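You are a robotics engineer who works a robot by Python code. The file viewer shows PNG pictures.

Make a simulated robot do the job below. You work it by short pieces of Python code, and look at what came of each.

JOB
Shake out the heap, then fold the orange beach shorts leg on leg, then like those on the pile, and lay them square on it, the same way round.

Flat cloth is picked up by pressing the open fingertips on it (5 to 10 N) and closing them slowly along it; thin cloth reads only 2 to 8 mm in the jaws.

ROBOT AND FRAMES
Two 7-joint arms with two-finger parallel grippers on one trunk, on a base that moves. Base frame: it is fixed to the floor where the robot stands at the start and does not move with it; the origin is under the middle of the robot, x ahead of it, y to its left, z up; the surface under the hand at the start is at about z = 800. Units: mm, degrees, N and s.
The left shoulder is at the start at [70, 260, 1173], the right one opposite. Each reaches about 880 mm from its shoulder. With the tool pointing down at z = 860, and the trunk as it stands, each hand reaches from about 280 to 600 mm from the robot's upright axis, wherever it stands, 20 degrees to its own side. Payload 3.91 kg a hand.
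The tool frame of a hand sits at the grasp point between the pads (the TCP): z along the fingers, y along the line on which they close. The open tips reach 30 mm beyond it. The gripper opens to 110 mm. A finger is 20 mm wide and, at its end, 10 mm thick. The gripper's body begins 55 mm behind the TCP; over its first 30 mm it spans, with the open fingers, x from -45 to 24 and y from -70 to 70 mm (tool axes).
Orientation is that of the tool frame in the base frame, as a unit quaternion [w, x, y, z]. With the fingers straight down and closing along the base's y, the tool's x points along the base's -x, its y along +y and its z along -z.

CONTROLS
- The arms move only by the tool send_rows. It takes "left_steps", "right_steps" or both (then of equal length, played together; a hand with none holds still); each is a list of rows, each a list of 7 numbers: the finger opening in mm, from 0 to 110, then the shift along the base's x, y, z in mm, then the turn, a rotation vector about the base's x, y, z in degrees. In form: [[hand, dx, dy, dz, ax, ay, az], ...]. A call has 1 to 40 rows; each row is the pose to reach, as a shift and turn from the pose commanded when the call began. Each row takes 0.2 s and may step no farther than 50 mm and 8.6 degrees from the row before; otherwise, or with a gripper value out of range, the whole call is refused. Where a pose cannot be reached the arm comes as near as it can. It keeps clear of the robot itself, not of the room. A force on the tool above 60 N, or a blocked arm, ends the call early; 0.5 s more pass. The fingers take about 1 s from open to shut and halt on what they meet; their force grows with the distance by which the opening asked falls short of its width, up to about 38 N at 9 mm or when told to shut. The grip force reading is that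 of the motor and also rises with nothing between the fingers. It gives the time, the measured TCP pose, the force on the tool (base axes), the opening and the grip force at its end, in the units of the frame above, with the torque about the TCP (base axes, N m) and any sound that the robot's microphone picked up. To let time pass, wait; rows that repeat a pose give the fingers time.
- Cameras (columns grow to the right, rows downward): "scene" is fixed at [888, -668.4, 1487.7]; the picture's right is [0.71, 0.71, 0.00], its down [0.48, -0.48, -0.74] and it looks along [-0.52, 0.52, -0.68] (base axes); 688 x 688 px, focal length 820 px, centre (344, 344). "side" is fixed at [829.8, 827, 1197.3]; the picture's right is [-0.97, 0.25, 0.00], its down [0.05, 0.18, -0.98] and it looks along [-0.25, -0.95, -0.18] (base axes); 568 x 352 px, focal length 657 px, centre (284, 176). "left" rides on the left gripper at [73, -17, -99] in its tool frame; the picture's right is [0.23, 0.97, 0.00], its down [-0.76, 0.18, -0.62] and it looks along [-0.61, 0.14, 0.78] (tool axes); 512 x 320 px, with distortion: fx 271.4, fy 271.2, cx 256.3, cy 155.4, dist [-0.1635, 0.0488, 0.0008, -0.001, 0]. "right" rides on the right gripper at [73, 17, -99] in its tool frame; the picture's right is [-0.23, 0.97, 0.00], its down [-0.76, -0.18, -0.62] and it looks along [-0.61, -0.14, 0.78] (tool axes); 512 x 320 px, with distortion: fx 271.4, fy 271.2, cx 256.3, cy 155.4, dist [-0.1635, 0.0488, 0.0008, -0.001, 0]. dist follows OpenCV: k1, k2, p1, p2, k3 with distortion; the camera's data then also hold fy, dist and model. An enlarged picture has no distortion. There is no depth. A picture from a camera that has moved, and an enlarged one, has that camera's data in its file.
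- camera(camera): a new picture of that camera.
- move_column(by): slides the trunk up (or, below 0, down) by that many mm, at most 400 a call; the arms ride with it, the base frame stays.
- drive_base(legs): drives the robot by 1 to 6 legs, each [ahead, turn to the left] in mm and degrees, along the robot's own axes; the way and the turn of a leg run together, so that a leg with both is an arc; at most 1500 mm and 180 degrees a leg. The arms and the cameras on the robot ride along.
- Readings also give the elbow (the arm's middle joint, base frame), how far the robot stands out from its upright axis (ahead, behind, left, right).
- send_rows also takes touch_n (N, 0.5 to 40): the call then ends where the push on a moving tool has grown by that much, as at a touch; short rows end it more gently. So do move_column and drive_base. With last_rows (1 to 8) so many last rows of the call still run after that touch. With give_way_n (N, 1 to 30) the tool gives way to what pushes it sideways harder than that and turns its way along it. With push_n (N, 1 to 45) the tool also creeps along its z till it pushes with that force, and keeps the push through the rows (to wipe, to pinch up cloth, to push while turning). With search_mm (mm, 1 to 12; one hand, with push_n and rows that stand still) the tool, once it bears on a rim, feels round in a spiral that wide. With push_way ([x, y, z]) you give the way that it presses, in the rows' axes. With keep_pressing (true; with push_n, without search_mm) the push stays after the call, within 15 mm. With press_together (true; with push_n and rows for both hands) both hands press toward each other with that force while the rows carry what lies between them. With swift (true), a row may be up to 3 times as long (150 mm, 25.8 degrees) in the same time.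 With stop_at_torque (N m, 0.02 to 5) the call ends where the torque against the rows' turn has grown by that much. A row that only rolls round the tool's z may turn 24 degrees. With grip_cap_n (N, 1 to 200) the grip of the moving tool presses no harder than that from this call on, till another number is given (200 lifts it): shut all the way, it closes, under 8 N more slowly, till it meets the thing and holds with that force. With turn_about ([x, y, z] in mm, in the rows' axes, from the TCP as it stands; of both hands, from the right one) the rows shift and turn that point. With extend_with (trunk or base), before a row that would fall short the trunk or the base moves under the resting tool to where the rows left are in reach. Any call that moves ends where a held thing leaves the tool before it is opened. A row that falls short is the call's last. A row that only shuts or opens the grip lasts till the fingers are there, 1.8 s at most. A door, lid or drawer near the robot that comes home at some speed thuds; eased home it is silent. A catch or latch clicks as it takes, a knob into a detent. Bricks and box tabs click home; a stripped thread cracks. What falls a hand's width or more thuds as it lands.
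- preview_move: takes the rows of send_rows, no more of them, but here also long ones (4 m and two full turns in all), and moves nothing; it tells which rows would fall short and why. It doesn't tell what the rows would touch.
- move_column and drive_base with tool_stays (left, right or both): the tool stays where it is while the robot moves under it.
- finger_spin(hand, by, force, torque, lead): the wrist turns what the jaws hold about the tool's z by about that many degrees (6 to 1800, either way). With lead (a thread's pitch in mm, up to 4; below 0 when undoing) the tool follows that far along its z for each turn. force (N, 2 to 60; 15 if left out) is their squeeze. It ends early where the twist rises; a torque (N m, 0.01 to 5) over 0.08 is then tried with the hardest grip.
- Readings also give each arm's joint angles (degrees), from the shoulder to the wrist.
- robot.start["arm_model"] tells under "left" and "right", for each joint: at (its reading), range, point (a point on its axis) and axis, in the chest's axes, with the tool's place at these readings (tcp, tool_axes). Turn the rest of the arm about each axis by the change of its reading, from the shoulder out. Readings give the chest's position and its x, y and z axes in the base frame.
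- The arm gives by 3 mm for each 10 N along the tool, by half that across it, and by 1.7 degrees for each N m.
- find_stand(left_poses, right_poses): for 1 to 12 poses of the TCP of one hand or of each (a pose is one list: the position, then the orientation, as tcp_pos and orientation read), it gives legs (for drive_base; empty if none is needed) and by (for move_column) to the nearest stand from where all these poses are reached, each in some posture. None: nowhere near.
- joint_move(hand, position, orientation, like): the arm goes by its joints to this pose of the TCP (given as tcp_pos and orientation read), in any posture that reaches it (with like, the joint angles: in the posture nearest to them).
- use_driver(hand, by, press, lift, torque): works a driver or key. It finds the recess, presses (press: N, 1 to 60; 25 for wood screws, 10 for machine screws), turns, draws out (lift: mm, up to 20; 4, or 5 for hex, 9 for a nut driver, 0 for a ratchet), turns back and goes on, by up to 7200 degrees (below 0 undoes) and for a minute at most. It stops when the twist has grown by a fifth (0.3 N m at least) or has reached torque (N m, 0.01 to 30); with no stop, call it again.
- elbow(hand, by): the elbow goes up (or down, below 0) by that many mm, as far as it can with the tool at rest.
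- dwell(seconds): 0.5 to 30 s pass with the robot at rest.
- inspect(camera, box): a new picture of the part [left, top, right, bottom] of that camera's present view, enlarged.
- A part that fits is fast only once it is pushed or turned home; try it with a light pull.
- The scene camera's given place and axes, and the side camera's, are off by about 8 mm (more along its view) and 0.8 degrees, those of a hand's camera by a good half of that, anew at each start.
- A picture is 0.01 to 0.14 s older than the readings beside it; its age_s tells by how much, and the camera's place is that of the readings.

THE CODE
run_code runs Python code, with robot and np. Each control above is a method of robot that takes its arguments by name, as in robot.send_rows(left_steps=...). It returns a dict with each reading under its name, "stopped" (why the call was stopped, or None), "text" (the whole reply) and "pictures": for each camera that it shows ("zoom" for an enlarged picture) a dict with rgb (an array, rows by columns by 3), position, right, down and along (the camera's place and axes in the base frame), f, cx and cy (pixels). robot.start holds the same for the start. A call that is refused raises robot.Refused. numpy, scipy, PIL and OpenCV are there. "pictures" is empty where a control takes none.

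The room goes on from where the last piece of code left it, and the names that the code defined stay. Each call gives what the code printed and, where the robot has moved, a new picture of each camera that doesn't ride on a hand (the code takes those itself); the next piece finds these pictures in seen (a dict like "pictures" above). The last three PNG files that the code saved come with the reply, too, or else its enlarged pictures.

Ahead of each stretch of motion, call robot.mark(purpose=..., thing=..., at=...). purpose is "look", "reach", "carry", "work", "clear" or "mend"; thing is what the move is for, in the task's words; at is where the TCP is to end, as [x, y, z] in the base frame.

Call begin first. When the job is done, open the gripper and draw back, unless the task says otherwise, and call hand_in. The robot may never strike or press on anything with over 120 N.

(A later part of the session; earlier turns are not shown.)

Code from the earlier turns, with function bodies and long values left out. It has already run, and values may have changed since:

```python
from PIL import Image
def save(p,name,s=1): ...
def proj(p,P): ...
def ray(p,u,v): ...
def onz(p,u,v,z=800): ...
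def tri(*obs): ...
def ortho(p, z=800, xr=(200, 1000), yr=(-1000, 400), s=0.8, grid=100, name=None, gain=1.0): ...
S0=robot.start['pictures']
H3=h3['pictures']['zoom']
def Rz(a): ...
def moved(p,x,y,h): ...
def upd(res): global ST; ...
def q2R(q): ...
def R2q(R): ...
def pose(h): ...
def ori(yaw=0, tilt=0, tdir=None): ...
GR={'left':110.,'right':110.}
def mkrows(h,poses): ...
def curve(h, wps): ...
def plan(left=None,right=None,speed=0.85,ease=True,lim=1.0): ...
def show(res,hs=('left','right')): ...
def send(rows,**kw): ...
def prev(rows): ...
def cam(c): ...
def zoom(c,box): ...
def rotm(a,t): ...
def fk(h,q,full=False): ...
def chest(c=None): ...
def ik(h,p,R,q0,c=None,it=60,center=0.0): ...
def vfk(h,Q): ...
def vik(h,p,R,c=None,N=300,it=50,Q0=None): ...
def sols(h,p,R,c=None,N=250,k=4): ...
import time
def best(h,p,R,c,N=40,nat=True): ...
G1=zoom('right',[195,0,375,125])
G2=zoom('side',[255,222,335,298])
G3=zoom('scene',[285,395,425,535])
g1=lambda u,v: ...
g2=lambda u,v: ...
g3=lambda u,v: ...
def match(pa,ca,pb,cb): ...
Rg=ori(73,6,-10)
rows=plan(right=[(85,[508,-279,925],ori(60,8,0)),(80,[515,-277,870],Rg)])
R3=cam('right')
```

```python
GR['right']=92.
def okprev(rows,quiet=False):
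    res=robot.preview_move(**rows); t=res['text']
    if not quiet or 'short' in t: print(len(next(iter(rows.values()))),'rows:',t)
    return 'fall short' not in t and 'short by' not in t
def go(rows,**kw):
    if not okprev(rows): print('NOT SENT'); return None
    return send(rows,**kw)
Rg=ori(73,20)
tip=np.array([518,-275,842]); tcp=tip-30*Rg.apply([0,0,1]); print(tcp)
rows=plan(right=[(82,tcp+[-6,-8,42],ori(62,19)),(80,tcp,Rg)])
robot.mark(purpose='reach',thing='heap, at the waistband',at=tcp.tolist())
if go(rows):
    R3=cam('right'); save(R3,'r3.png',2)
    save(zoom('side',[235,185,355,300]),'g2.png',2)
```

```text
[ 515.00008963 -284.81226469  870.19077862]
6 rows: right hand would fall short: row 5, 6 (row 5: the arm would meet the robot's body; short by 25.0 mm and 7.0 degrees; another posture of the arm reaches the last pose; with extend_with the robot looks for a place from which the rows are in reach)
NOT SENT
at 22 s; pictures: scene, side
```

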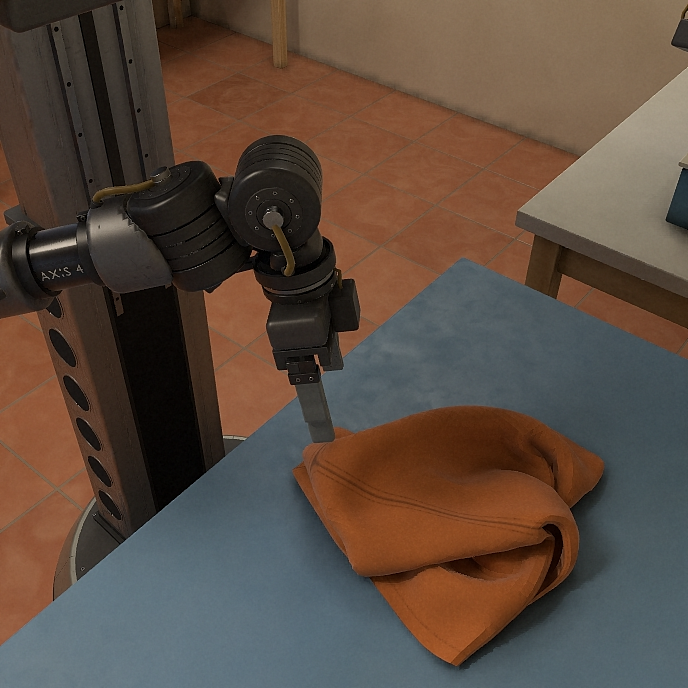

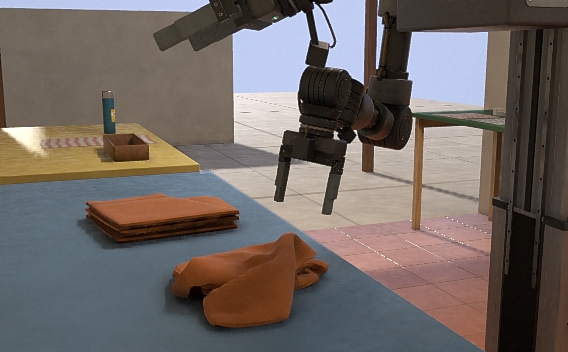

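```python
for yaw,tl,td in [(70,14,10),(70,18,20),(70,12,-10),(65,15,15),(60,15,15)]:
    Rg=ori(yaw,tl,td); tcp=tip-30*Rg.apply([0,0,1])
    rows=plan(right=[(82,tcp+[-6,-2,42],ori(yaw-10,tl,td)),(80,tcp,Rg)])
    print(yaw,tl,td); okprev(rows)
```

```text
70 14 10
5 rows: every row is in reach
70 18 20
5 rows: every row is in reach
70 12 -10
5 rows: right hand would fall short: row 1, 2 (row 1: the arm would meet the robot's body; short by 5.0 mm and 4.0 degrees; another posture of the arm reaches the last pose; with extend_with the robot looks for a place from which the rows are in reach)
65 15 15
4 rows: every row is in reach
60 15 15
3 rows: every row is in reach
at 22 s; pictures: scene, side
```

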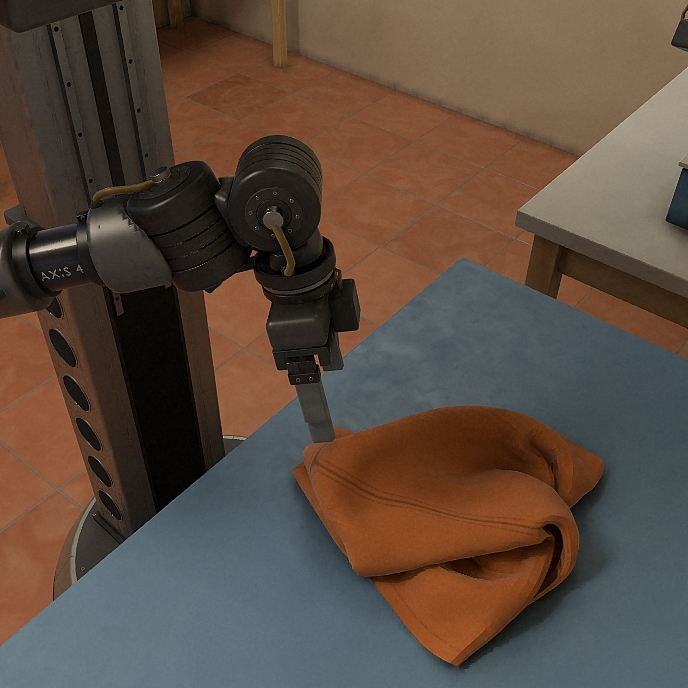

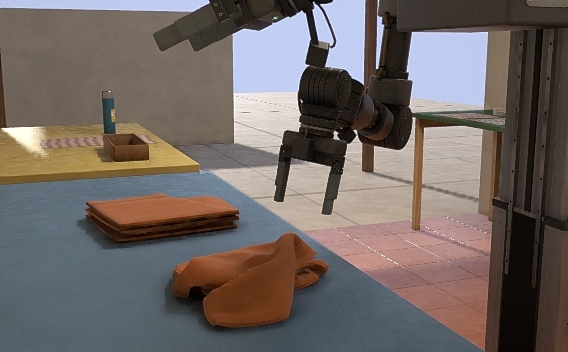

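```python
Rg=ori(68,15,15); tip=np.array([517,-276,842]); tcp=tip-30*Rg.apply([0,0,1])
rows=plan(right=[(84,tcp+[-6,-2,42],ori(58,15,15)),(80,tcp,Rg)],speed=0.6)
robot.mark(purpose='reach',thing='heap, at the waistband',at=tcp.tolist())
if go(rows):
    save(zoom('side',[235,185,355,300]),'g2.png',2)
    send({'right_steps':[[g,0,0,0,0,0,0] for g in (65,50,35,20,8,0,0)]})
    R3=cam('right'); save(R3,'r3.png',2)
    save(zoom('side',[235,185,355,300]),'g3.png',2)
```

```text
6 rows: every row is in reach
t 23.3 stopped None
left [720.3, 39.9, 1219.7] [0.524, 0.183, 0.824, -0.117] F [0.4, 0.2, -0.2] w 110.2 gf 0.1 q [47.1, 54.7, -47.7, 120.4, -35.2, -35.6, 86.0] el [368.0, 338.0, 1271.0]
right [509.1, -277.6, 870.5] [0.125, -0.554, 0.822, -0.043] F [0.0, -0.4, 0.1] w 79.9 gf 0.1 q [2.8, 9.2, -42.9, 102.7, -10.9, -85.2, -10.7] el [255.0, -522.0, 1042.0]
base [137.0, -226.1, 2.5] chest [132.6, -226.9, 1417.3]
right joints allow a turn about the tool's z of: [200.0, -300.0]
t 31.4 stopped None
left [720.2, 40.0, 1219.7] [0.524, 0.183, 0.824, -0.117] F [0.3, 0.4, -0.2] w 110.2 gf 0.1 q [47.1, 54.7, -47.7, 120.4, -35.2, -35.6, 86.0] el [368.0, 338.0, 1271.0]
right [509.2, -277.6, 871.0] [0.126, -0.554, 0.822, -0.043] F [0.5, 0.4, 0.5] w 4.7 gf 37.8 q [2.9, 9.4, -43.1, 102.8, -10.9, -85.2, -10.6] el [256.0, -523.0, 1042.0]
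base [137.0, -226.1, 2.5] chest [132.5, -226.9, 1417.3]
right joints allow a turn about the tool's z of: [200.0, -300.0]
at 32 s; pictures: scene, side, g2.png, r3.png, g3.png
```

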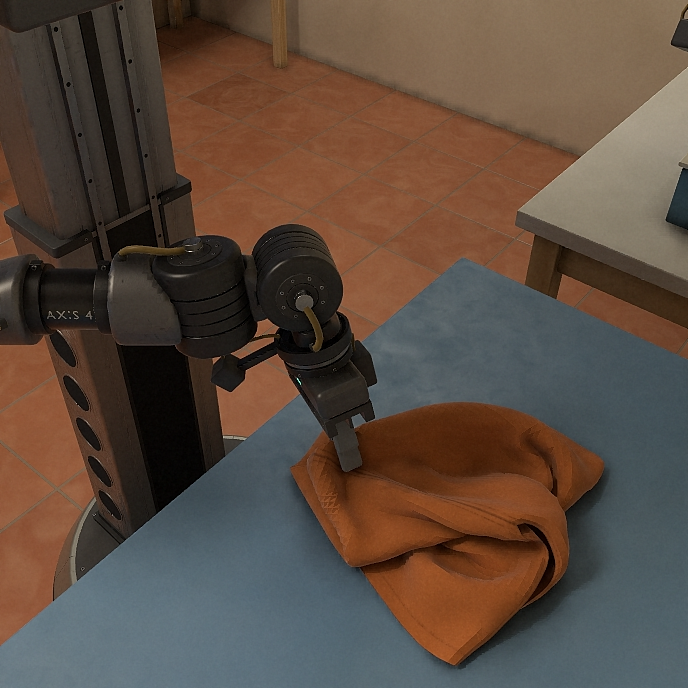

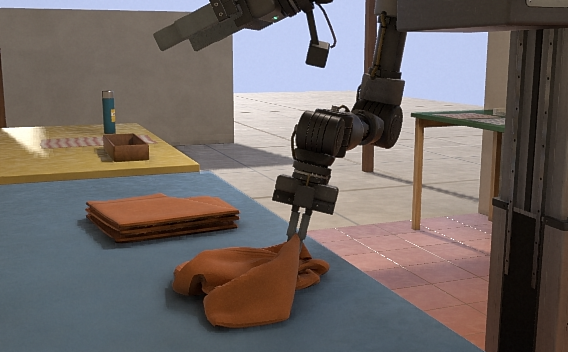

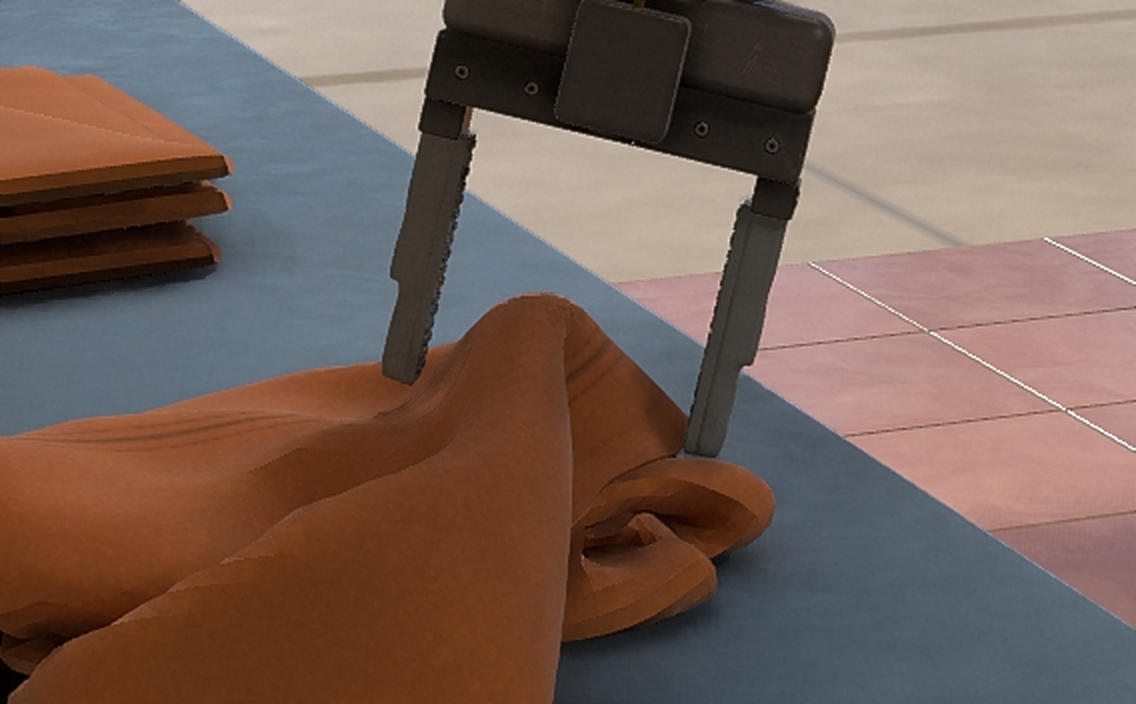

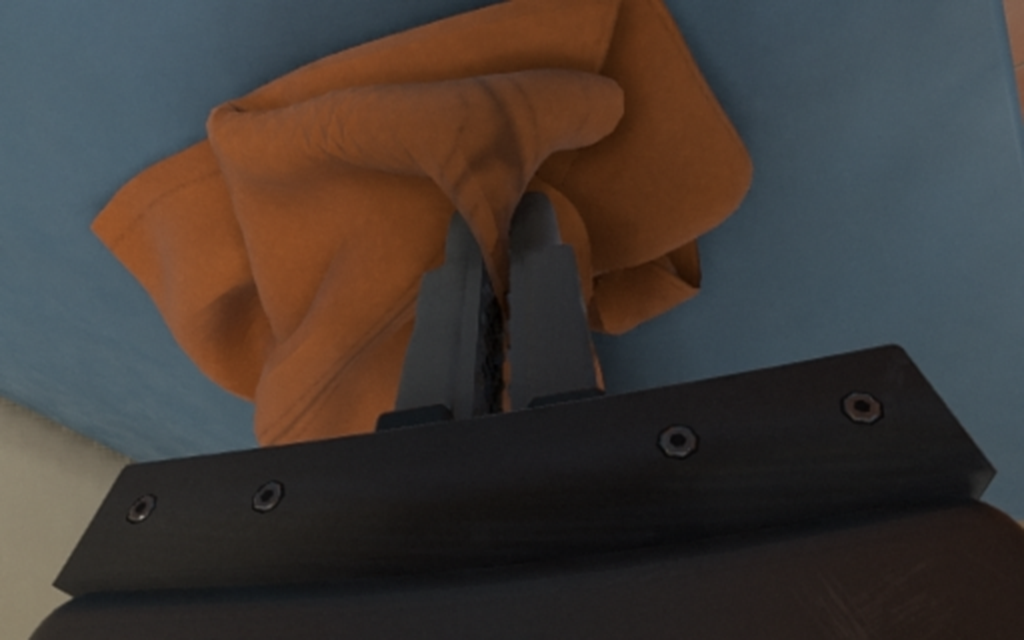

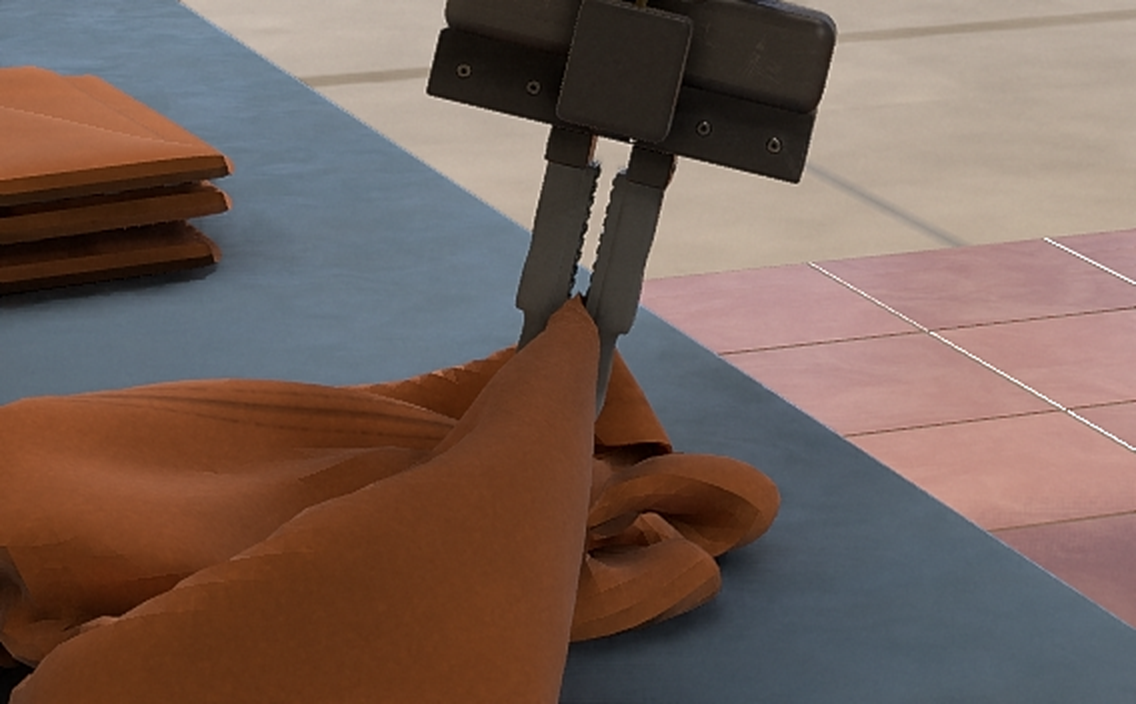

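```python
rows=plan(right=[(0,[560,-285,1020],ori(72,28,12)),(0,[650,-300,1200],ori(80,50,10)),(0,[735,-310,1370],ori(90,72,8))],speed=0.8)
robot.mark(purpose='work',thing='heap: lift it to shake it out',at=[735,-310,1370])
if go(rows):
    L2=cam('left'); save(L2,'l2.png',2)
```

```text
14 rows: every row is in reach
t 37.7 stopped None
left [720.6, 40.1, 1219.3] [0.524, 0.184, 0.824, -0.117] F [0.2, 0.6, 0.0] w 110.2 gf 0.3 q [46.9, 54.6, -47.7, 120.3, -35.0, -35.6, 85.8] el [368.0, 338.0, 1271.0]
right [735.6, -309.9, 1369.6] [0.466, -0.572, 0.574, -0.356] F [0.0, -0.5, -2.6] w 4.7 gf 38.0 q [129.6, 6.8, -126.3, 124.4, -69.7, -51.0, 123.3] el [517.0, -492.0, 1645.0]
base [136.9, -226.1, 2.5] chest [133.0, -226.7, 1418.2]
right joints allow a turn about the tool's z of: [50.0, -290.0]
at 38 s; pictures: scene, side, l2.png
```

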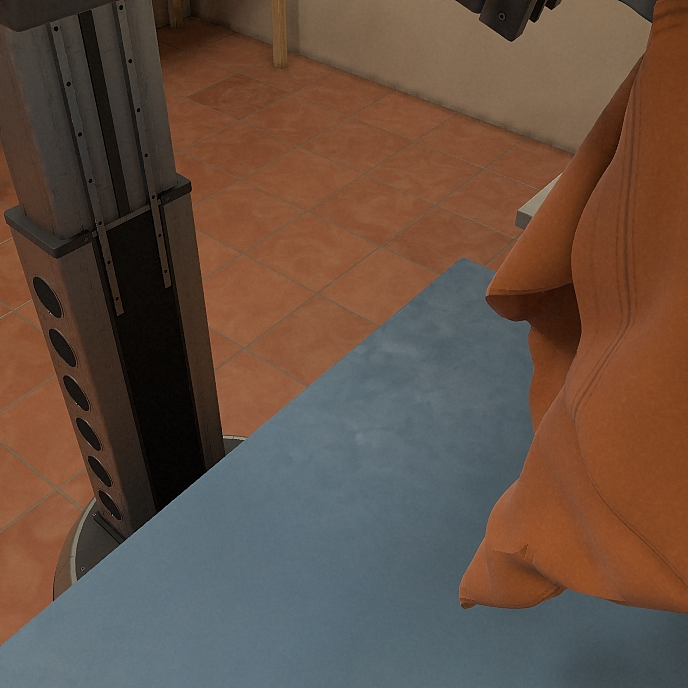

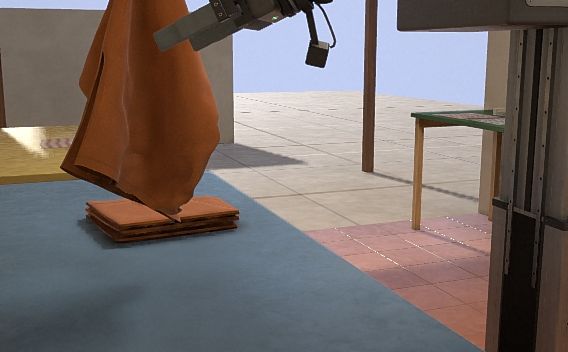

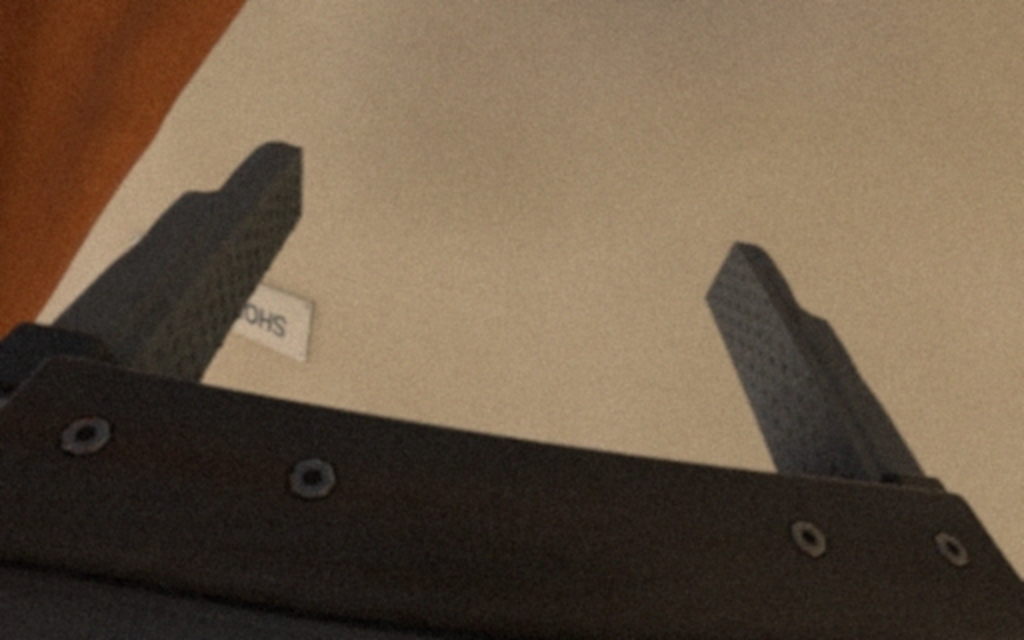

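```python
def saveg(p,name,s=1,gain=1.4):
    im=Image.fromarray(np.clip(np.array(p['rgb'],float)*gain,0,255).astype(np.uint8))
    im.resize((int(im.width*s),int(im.height*s)),Image.LANCZOS).save(name)
A1=zoom('scene',[420,0,688,340]); saveg(A1,'a1.png',1.5)
A2=zoom('side',[20,0,260,230]); saveg(A2,'a2.png',2.2)
R4=cam('right'); saveg(R4,'r4.png',2,1.2)
```

```text
at 44 s; pictures: a1.png, a2.png, r4.png
```

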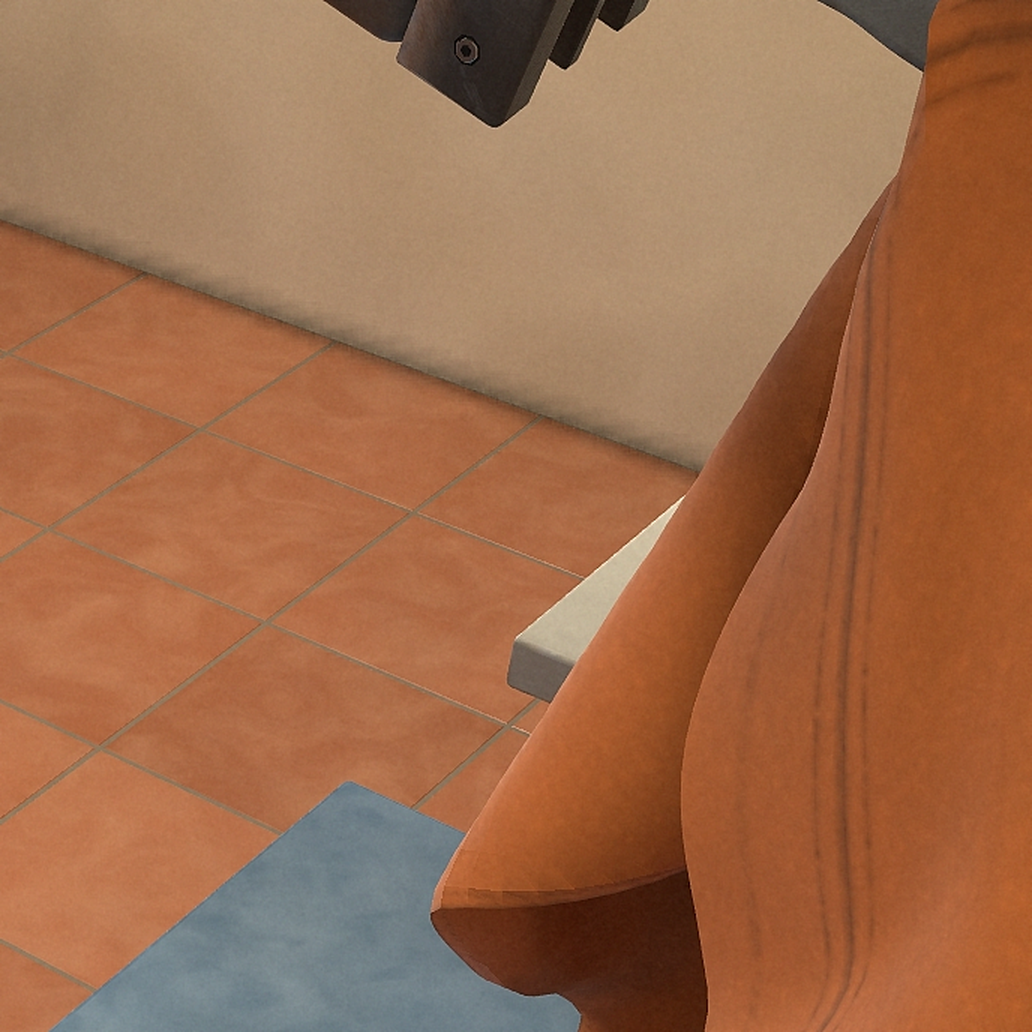

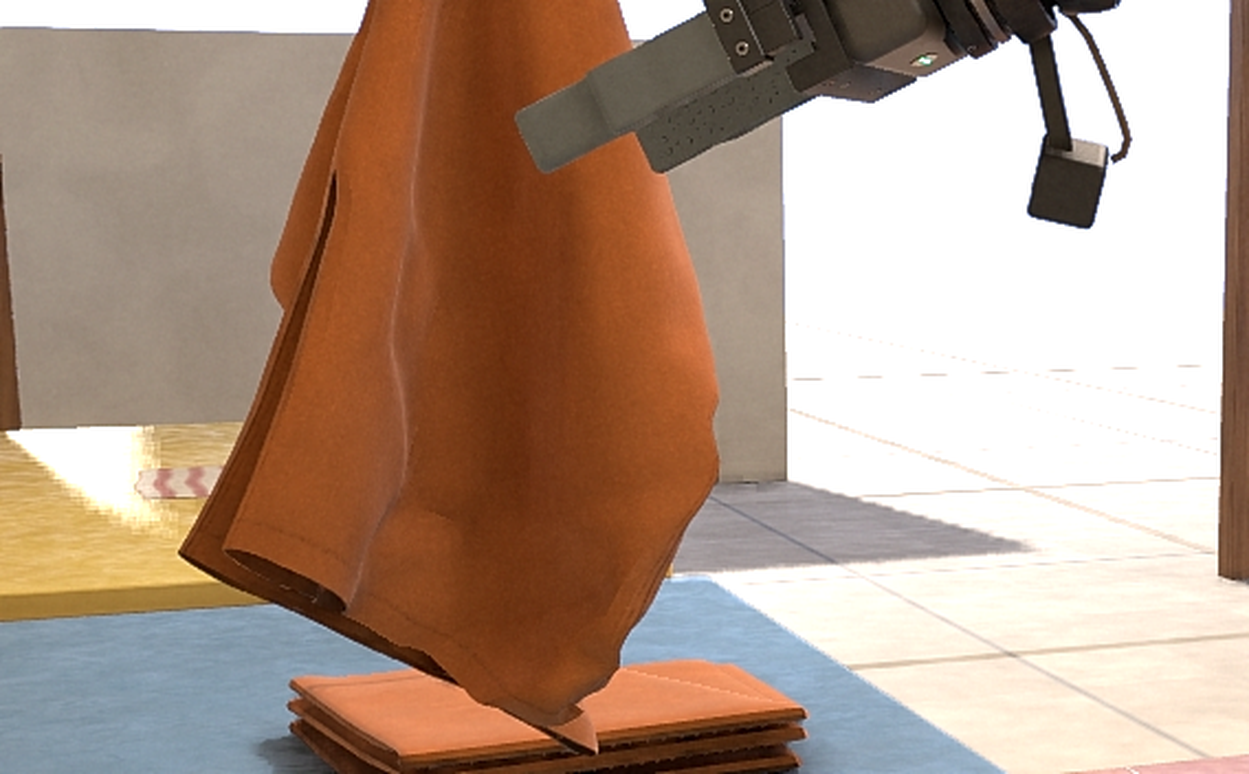

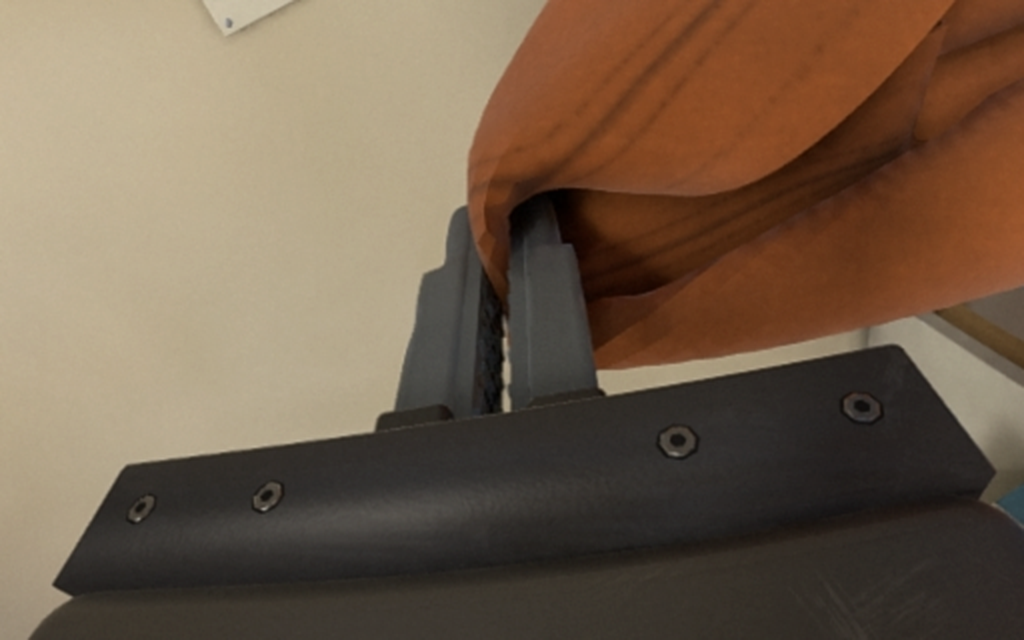

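```python
A3=zoom('scene',[450,230,688,500]); saveg(A3,'a3.png',1.6,1.5)
A4=zoom('scene',[400,380,688,668]); saveg(A4,'a4.png',1.5,1.5)
A5=zoom('right',[250,0,512,190]); saveg(A5,'a5.png',2.2,1.8)
print(robot.camera(camera='scene')['text'])
```

```text
taken
at 47 s; pictures: a3.png, a4.png, a5.png
```

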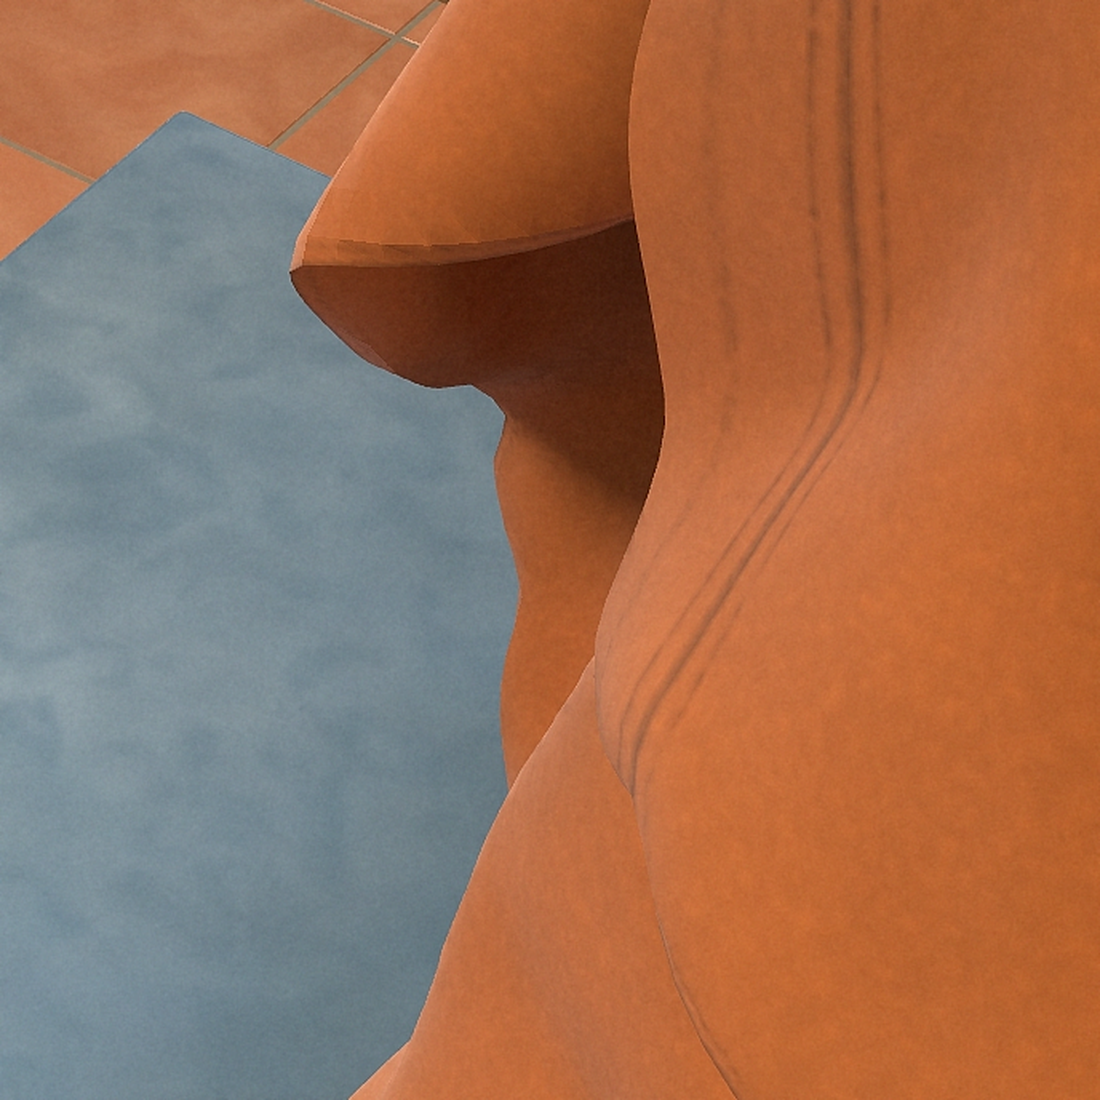

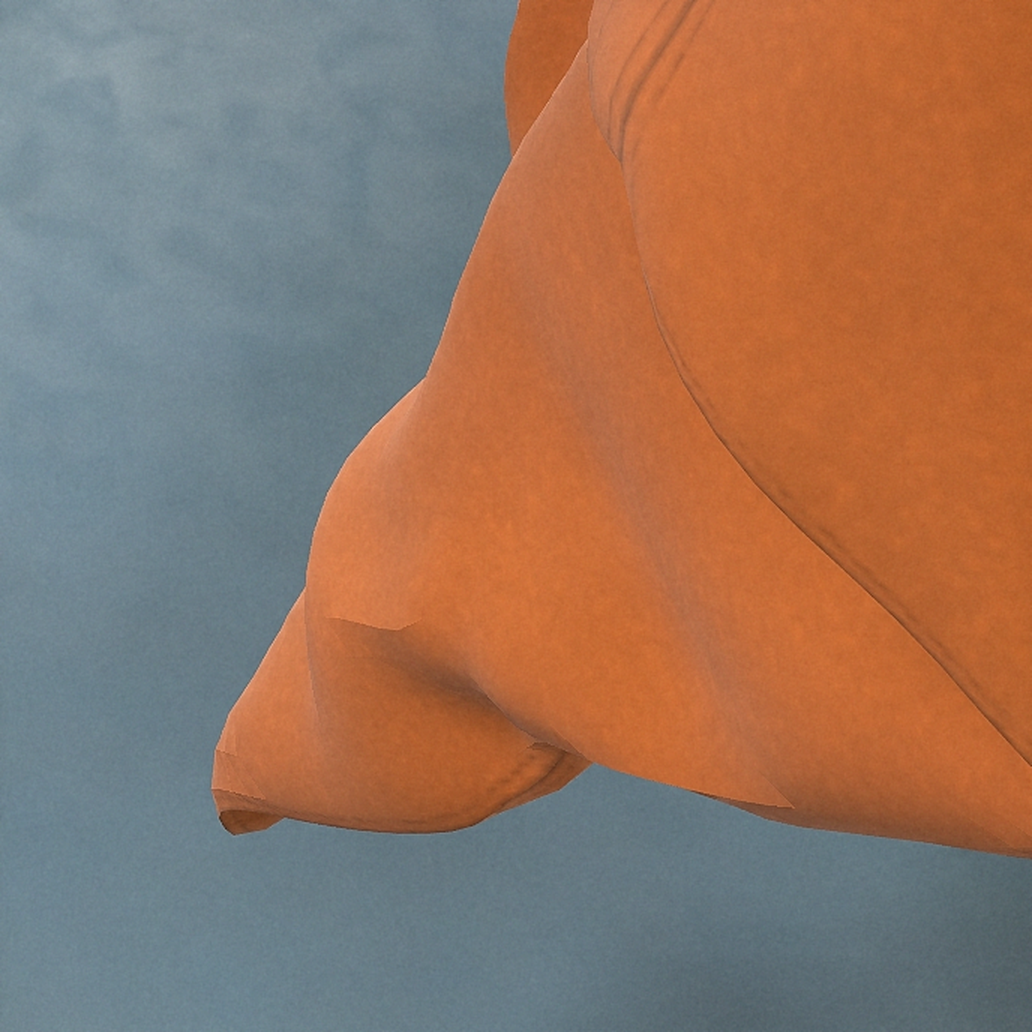

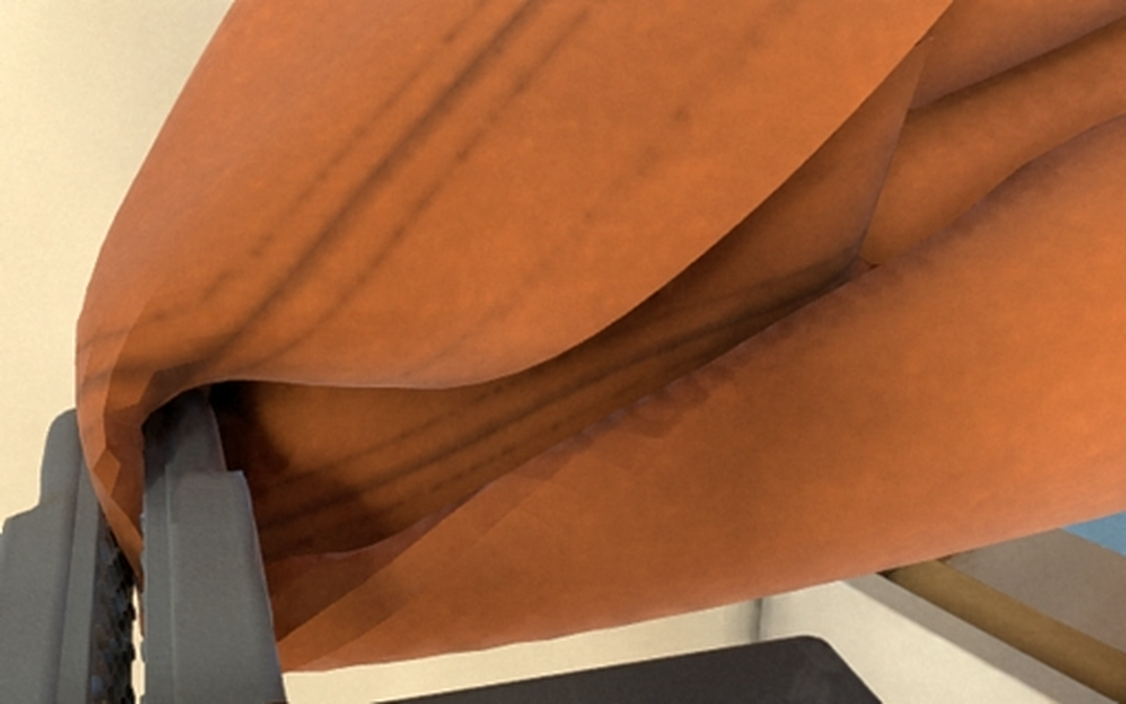

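```python
pR,RR=pose('right'); tipR=pR+25*RR.apply([0,0,1]); print(tipR)
o,d=ray(A3,597/1.6,655/1.6)
for t in range(380,560,20):
    P=o+d*t; print(t,P.round(0),round(np.linalg.norm(P-tipR)),proj(S0['side'],P).round(0))
print('cone tip',tri((A3,292/1.6,272/1.6),(A2,716/2.2,400/2.2)),tri((A3,292/1.6,272/1.6),(A2,705/2.2,310/2.2)))
print('hem corner',tri((A4,232/1.5,830/1.5),(A2,597/2.2,752/2.2)))
for h,p,o_ in [('right',[700,-190,1370],(55,45,-25)),('right',[680,-190,1370],(55,30,0)),('right',[650,-200,1370],(45,10,0)),('right',[740,-190,1370],(55,70,-27)),('right',[720,-190,1370],(55,55,0)),
               ('left',[620,-230,1150],(-35,90)),('left',[620,-230,1150],(-35,70)),('left',[520,-160,1150],(-35,75)),('left',[560,-230,1150],(-55,75)),('left',[490,-130,1150],(-55,75))]:
    print(h,p,o_); sols(h,p,ori(*o_))
```

```text
[ 759.14280437 -306.79131599 1361.78511382]
380 [ 776. -418. 1225.] 177 [140.  37.]
400 [ 771. -405. 1211.] 180 [143.  45.]
420 [ 765. -391. 1197.] 185 [147.  53.]
440 [ 759. -378. 1183.] 192 [152.  61.]
460 [ 753. -365. 1169.] 201 [156.  69.]
480 [ 747. -352. 1156.] 211 [160.  77.]
500 [ 741. -339. 1142.] 223 [164.  85.]
520 [ 735. -325. 1128.] 236 [168.  94.]
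540 [ 729. -312. 1114.] 250 [173. 102.]
cone tip (array([ 652. , -269.2, 1099.9]), [19.6, 19.6]) (array([ 661.8, -299.5, 1135.8]), [7.8, 7.8])
hem corner (array([ 720.4, -362. ,  888.2]), [3.4, 3.4])
right [700, -190, 1370] (55, 45, -25)
    [ 133.  -19. -118.   86.  -80.    8.  134.] margin 4 elbow [ 471. -322. 1646.]
right [680, -190, 1370] (55, 30, 0)
    [ 134.   -5. -114.   96.  -65.   12.  138.] margin 18 elbow [ 488. -410. 1670.]
    [ 155.  -21. -147.  101.  -18.   22.  155.] margin 0 elbow [ 380. -325. 1721.]
right [650, -200, 1370] (45, 10, 0)
    [ 134.   -4. -114.   89.  -64.   34.  141.] margin 19 elbow [ 491. -420. 1669.]
    [ 151.  -16. -147.   95.  -14.   44.  163.] margin 0 elbow [ 406. -357. 1720.]
right [740, -190, 1370] (55, 70, -27)
    none
right [720, -190, 1370] (55, 55, 0)
    [ 132.  -10. -118.  103.  -69.  -17.  149.] margin 13 elbow [ 491. -382. 1656.]
left [620, -230, 1150] (-35, 90)
    [ 42.  22. -99. 116.  56. -32.  22.] margin 28 elbow [ 426.  161. 1146.]
    [ 11.  14. -53. 118.  16. -27.  11.] margin 26 elbow [ 280.  108. 1056.]
    [ -8. -17. -10. 117. -32. -28.  -4.] margin 6 elbow [ 180.  -79. 1057.]
    [  91.  -12. -144.  116.  -65. -112. -155.] margin 3 elbow [ 562.  -46. 1397.]
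left [620, -230, 1150] (-35, 70)
    [  72.   18. -125.  123.   54.  -63.   49.] margin 21 elbow [ 532.  143. 1286.]
    [ 37.  22. -77. 124.  23. -59.  32.] margin 20 elbow [ 410.  161. 1133.]
    [  5.  -2. -30. 124. -14. -59.  11.] margin 20 elbow [ 256.   10. 1044.]
left [520, -160, 1150] (-35, 75)
    [ -7.  17. -38. 141.   0. -50.  10.] margin 3 elbow [ 169.  131. 1051.]
    [ 16.  30. -78. 142.  48. -48.  -2.] margin 2 elbow [ 289.  204. 1091.]
    [-15.  -8.  -3. 142. -52. -48.  22.] margin 2 elbow [ 125.  -22. 1049.]
    [  70.   16. -112.  143.  -80. -108.  171.] margin 1 elbow [ 534.  128. 1281.]
left [560, -230, 1150] (-55, 75)
    [  5.   1. -14. 128. -61. -40.  39.] margin 16 elbow [ 255.   39. 1044.]
    [  73.   25. -130.  128.   46.  -40.   50.] margin 16 elbow [ 517.  190. 1295.]
    [ 25.  28. -57. 128. -15. -39.  44.] margin 16 elbow [ 346.  195. 1109.]
left [490, -130, 1150] (-55, 75)
    [ 18.  50. -62. 142.  -2. -31.  40.] margin 2 elbow [ 278.  311. 1171.]
    [  48.   51. -107.  142.   30.  -30.   34.] margin 2 elbow [ 368.  321. 1238.]
    [ -4.  28. -15. 142. -48. -29.  49.] margin 2 elbow [ 194.  204. 1077.]
at 47 s; pictures: none, as the robot has not moved
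```

```python
for p,o_ in [([750,-210,1370],(70,62,-8)),([740,-210,1370],(65,55,-10)),([730,-210,1375],(60,45,-10)),([770,-200,1370],(75,72,-7))]:
    print(p,o_); okprev(plan(right=[(0,p,ori(*o_))]))
for p,o_ in [([600,-195,1225],(-20,80)),([620,-205,1225],(-15,80)),([700,-235,1220],(-15,80)),([720,-245,1165],(-15,80)),([620,-205,1225],(-25,80))]:
    print(p,o_); sols('left',p,ori(*o_)); okprev(plan(left=[(60,[640,-90,1222],ori(-25,72)),(50,p,ori(*o_))]))
```

```text
[750, -210, 1370] (70, 62, -8)
3 rows: every row is in reach
[740, -210, 1370] (65, 55, -10)
5 rows: every row is in reach
[730, -210, 1375] (60, 45, -10)
6 rows: every row is in reach
[770, -200, 1370] (75, 72, -7)
3 rows: every row is in reach
[600, -195, 1225] (-20, 80)
    [  99.    4. -132.  135.  -14. -103.  143.] margin 9 elbow [ 569.   55. 1459.]
    [ -1. -14. -40. 135.  36. -54. -39.] margin 9 elbow [ 211.  -72. 1055.]
    [  63.   16.  -84.  135.  -65. -102.  139.] margin 9 elbow [ 523.  127. 1255.]
    [ 22.   2. -70. 135.  81. -53. -42.] margin 3 elbow [ 345.   27. 1071.]
7 rows: every row is in reach
[620, -205, 1225] (-15, 80)
    [ 14.  -7. -58. 130.  68. -49. -44.] margin 14 elbow [ 299.  -33. 1060.]
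    [  99.    3. -133.  130.    1. -103.  131.] margin 12 elbow [ 570.   47. 1454.]
    [  73.   14.  -96.  130.  -45. -103.  134.] margin 12 elbow [ 547.  113. 1305.]
7 rows: every row is in reach
[700, -235, 1220] (-15, 80)
    [  93.    5. -118.  114.  -27.  -88.  144.] margin 27 elbow [ 571.   60. 1425.]
    [ 32.   0. -65. 112.  61. -54. -13.] margin 23 elbow [ 403.   18. 1103.]
    [  98.    2. -137.  114.   25.  -88.  111.] margin 10 elbow [ 571.   41. 1451.]
9 rows: every row is in reach
[720, -245, 1165] (-15, 80)
    [ 35.   5. -73. 102.  55. -48.   6.] margin 28 elbow [ 417.   47. 1112.]
    [  95.   -5. -133.  104.  -28.  -84.  161.] margin 11 elbow [ 570.   -5. 1433.]
    [  67.    6. -119.   99.   76.  -68.   38.] margin 8 elbow [ 536.   60. 1258.]
    [  96.  -16. -135.  100.  -72.  -80. -151.] margin 7 elbow [ 556.  -73. 1435.]
10 rows: every row is in reach
[620, -205, 1225] (-25, 80)
    [ 32.  11. -77. 131.  70. -58. -18.] margin 13 elbow [ 397.   89. 1103.]
    [  4.  -7. -38. 132.  21. -57. -19.] margin 12 elbow [ 248.  -28. 1048.]
    [ 104.    1. -133.  132.  -28.  -95.  161.] margin 11 elbow [ 565.   36. 1489.]
    [ 71.  13. -88. 131. -83. -96. 163.] margin 1 elbow [ 545.  109. 1297.]
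7 rows: every row is in reach
at 47 s; pictures: scene, side
```

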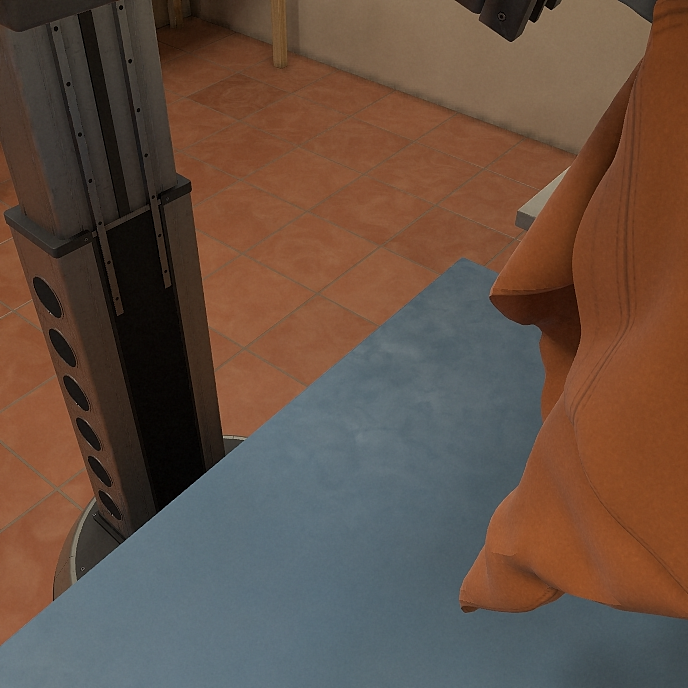

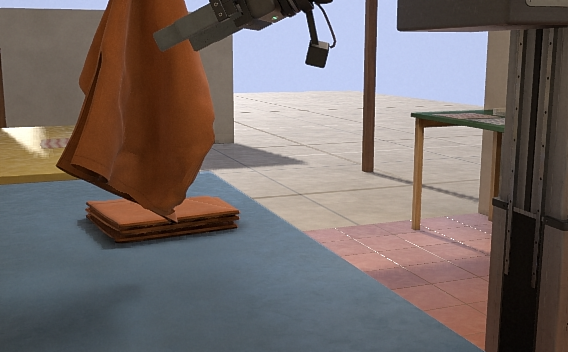

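```python
rows=plan(left=[(80,[630,-50,1205],ori(-27,70)),(60,[590,-175,1190],ori(-25,75))],right=[(0,[741,-275,1372],ori(79,65,0)),(0,[748,-228,1375],ori(65,55,-10))],speed=0.6)
robot.mark(purpose='reach',thing='shorts: first waistband corner',at=[590,-175,1190])
if go(rows):
    time.sleep(2.5)
    L3=cam('left'); saveg(L3,'l3.png',2,1.3)
    B1=zoom('scene',[420,20,688,400]); saveg(B1,'a1.png',1.5)
```

```text
9 rows: every row is in reach
t 49.2 stopped None
left [589.5, -175.2, 1190.1] [0.594, 0.172, 0.774, -0.131] F [0.4, 0.5, -0.2] w 59.4 gf 0.1 q [-4.3, -7.1, -29.3, 136.2, 7.7, -60.3, -14.3] el [193.0, -26.0, 1043.0]
right [747.4, -228.2, 1375.6] [0.343, -0.477, 0.748, -0.309] F [0.0, -0.2, -2.3] w 4.7 gf 38.1 q [131.8, -9.1, -120.8, 97.7, -72.5, -13.2, 131.1] el [495.0, -387.0, 1652.0]
base [136.9, -226.1, 2.5] chest [132.7, -227.2, 1417.3]
left joints allow a turn about the tool's z of: [20.0, -190.0]
right joints allow a turn about the tool's z of: [40.0, -110.0]
at 51 s; pictures: scene, side, l3.png, a1.png
```

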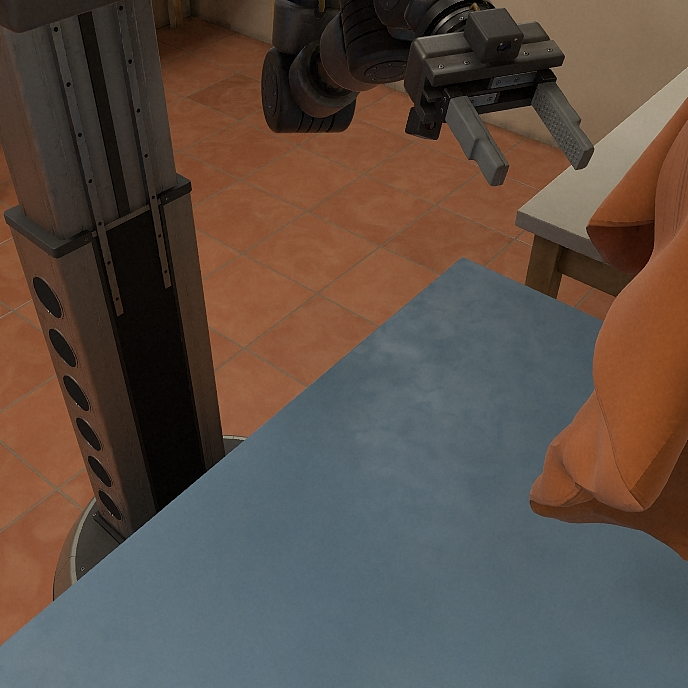

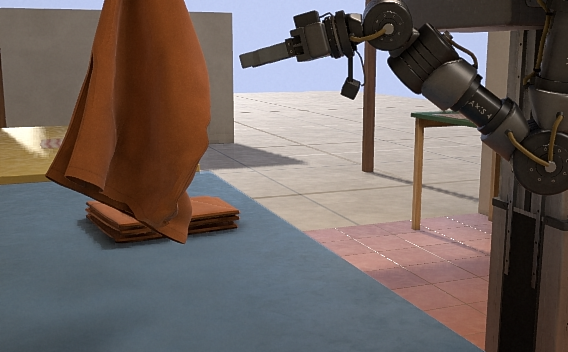

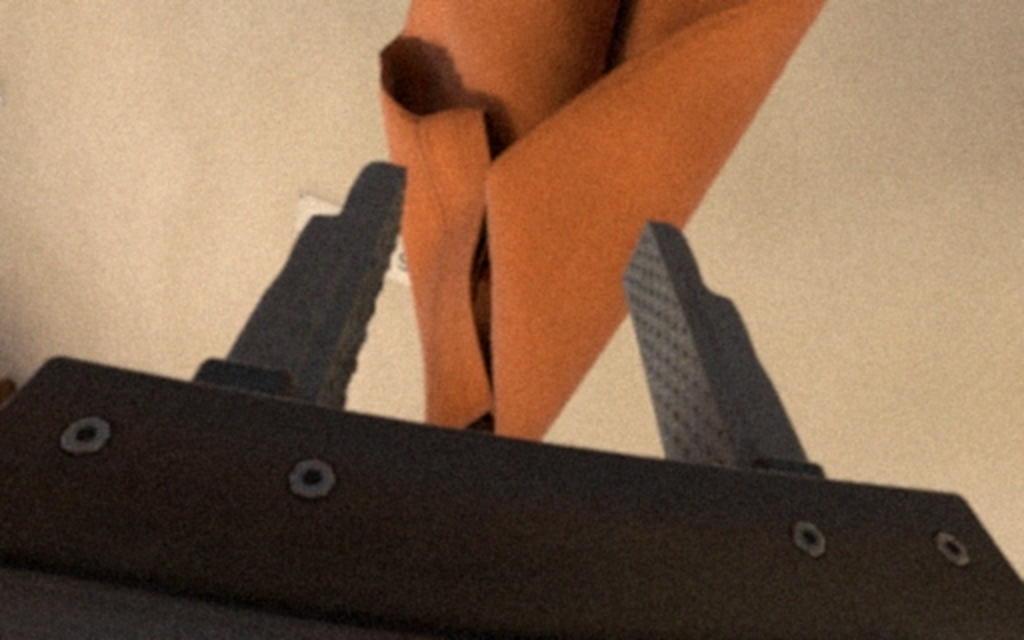

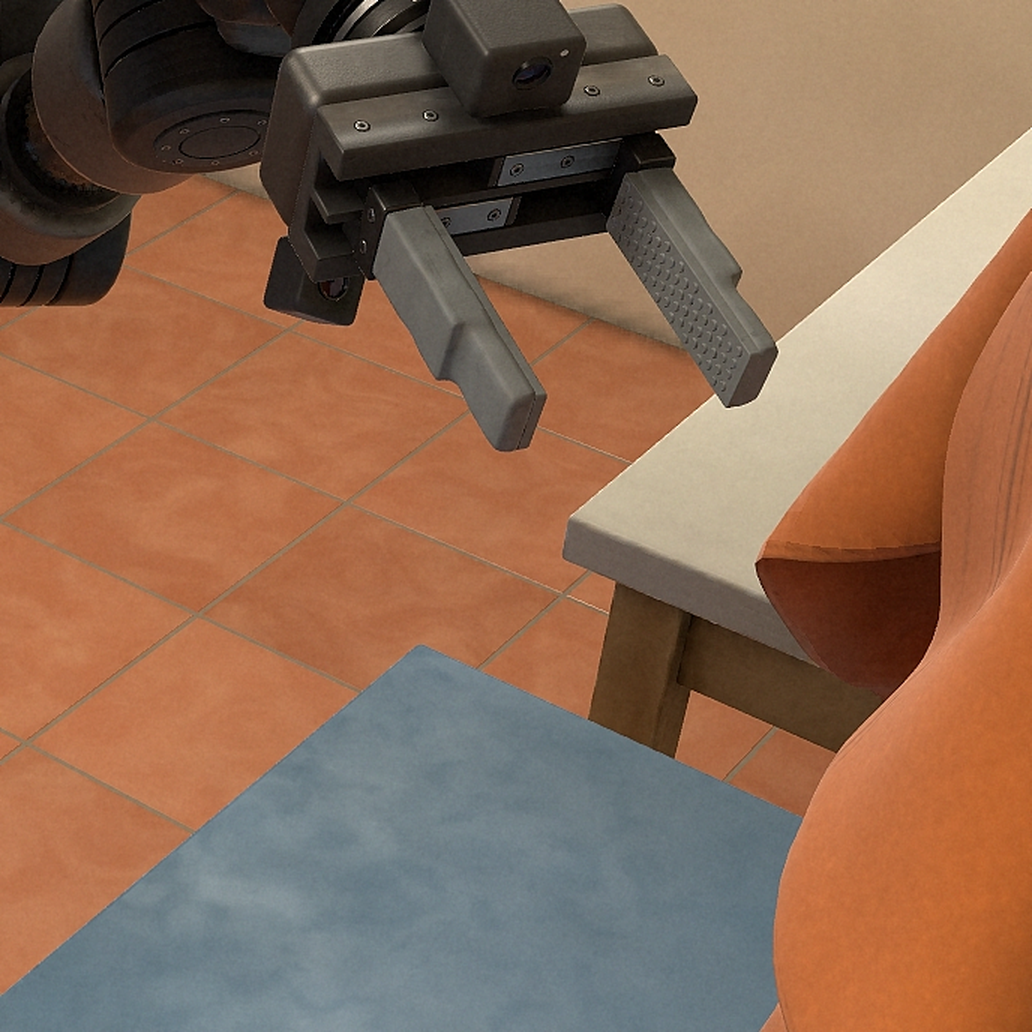

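```python
def avgzoom(c,box,n=4):
    ps=[zoom(c,box) for i in range(n)]; p=dict(ps[-1]); p['rgb']=np.mean([np.array(q['rgb'],float) for q in ps],0); return p
C1=zoom('left',[130,0,370,220]); saveg(C1,'c1.png',2.5,1.2)
C2=zoom('scene',[540,160,688,420]); saveg(C2,'c2.png',1.5,1.4)
C3=zoom('right',[200,0,512,200]); saveg(C3,'c3.png',2,1.6)
```

```text
at 51 s; pictures: c1.png, c2.png, c3.png
```

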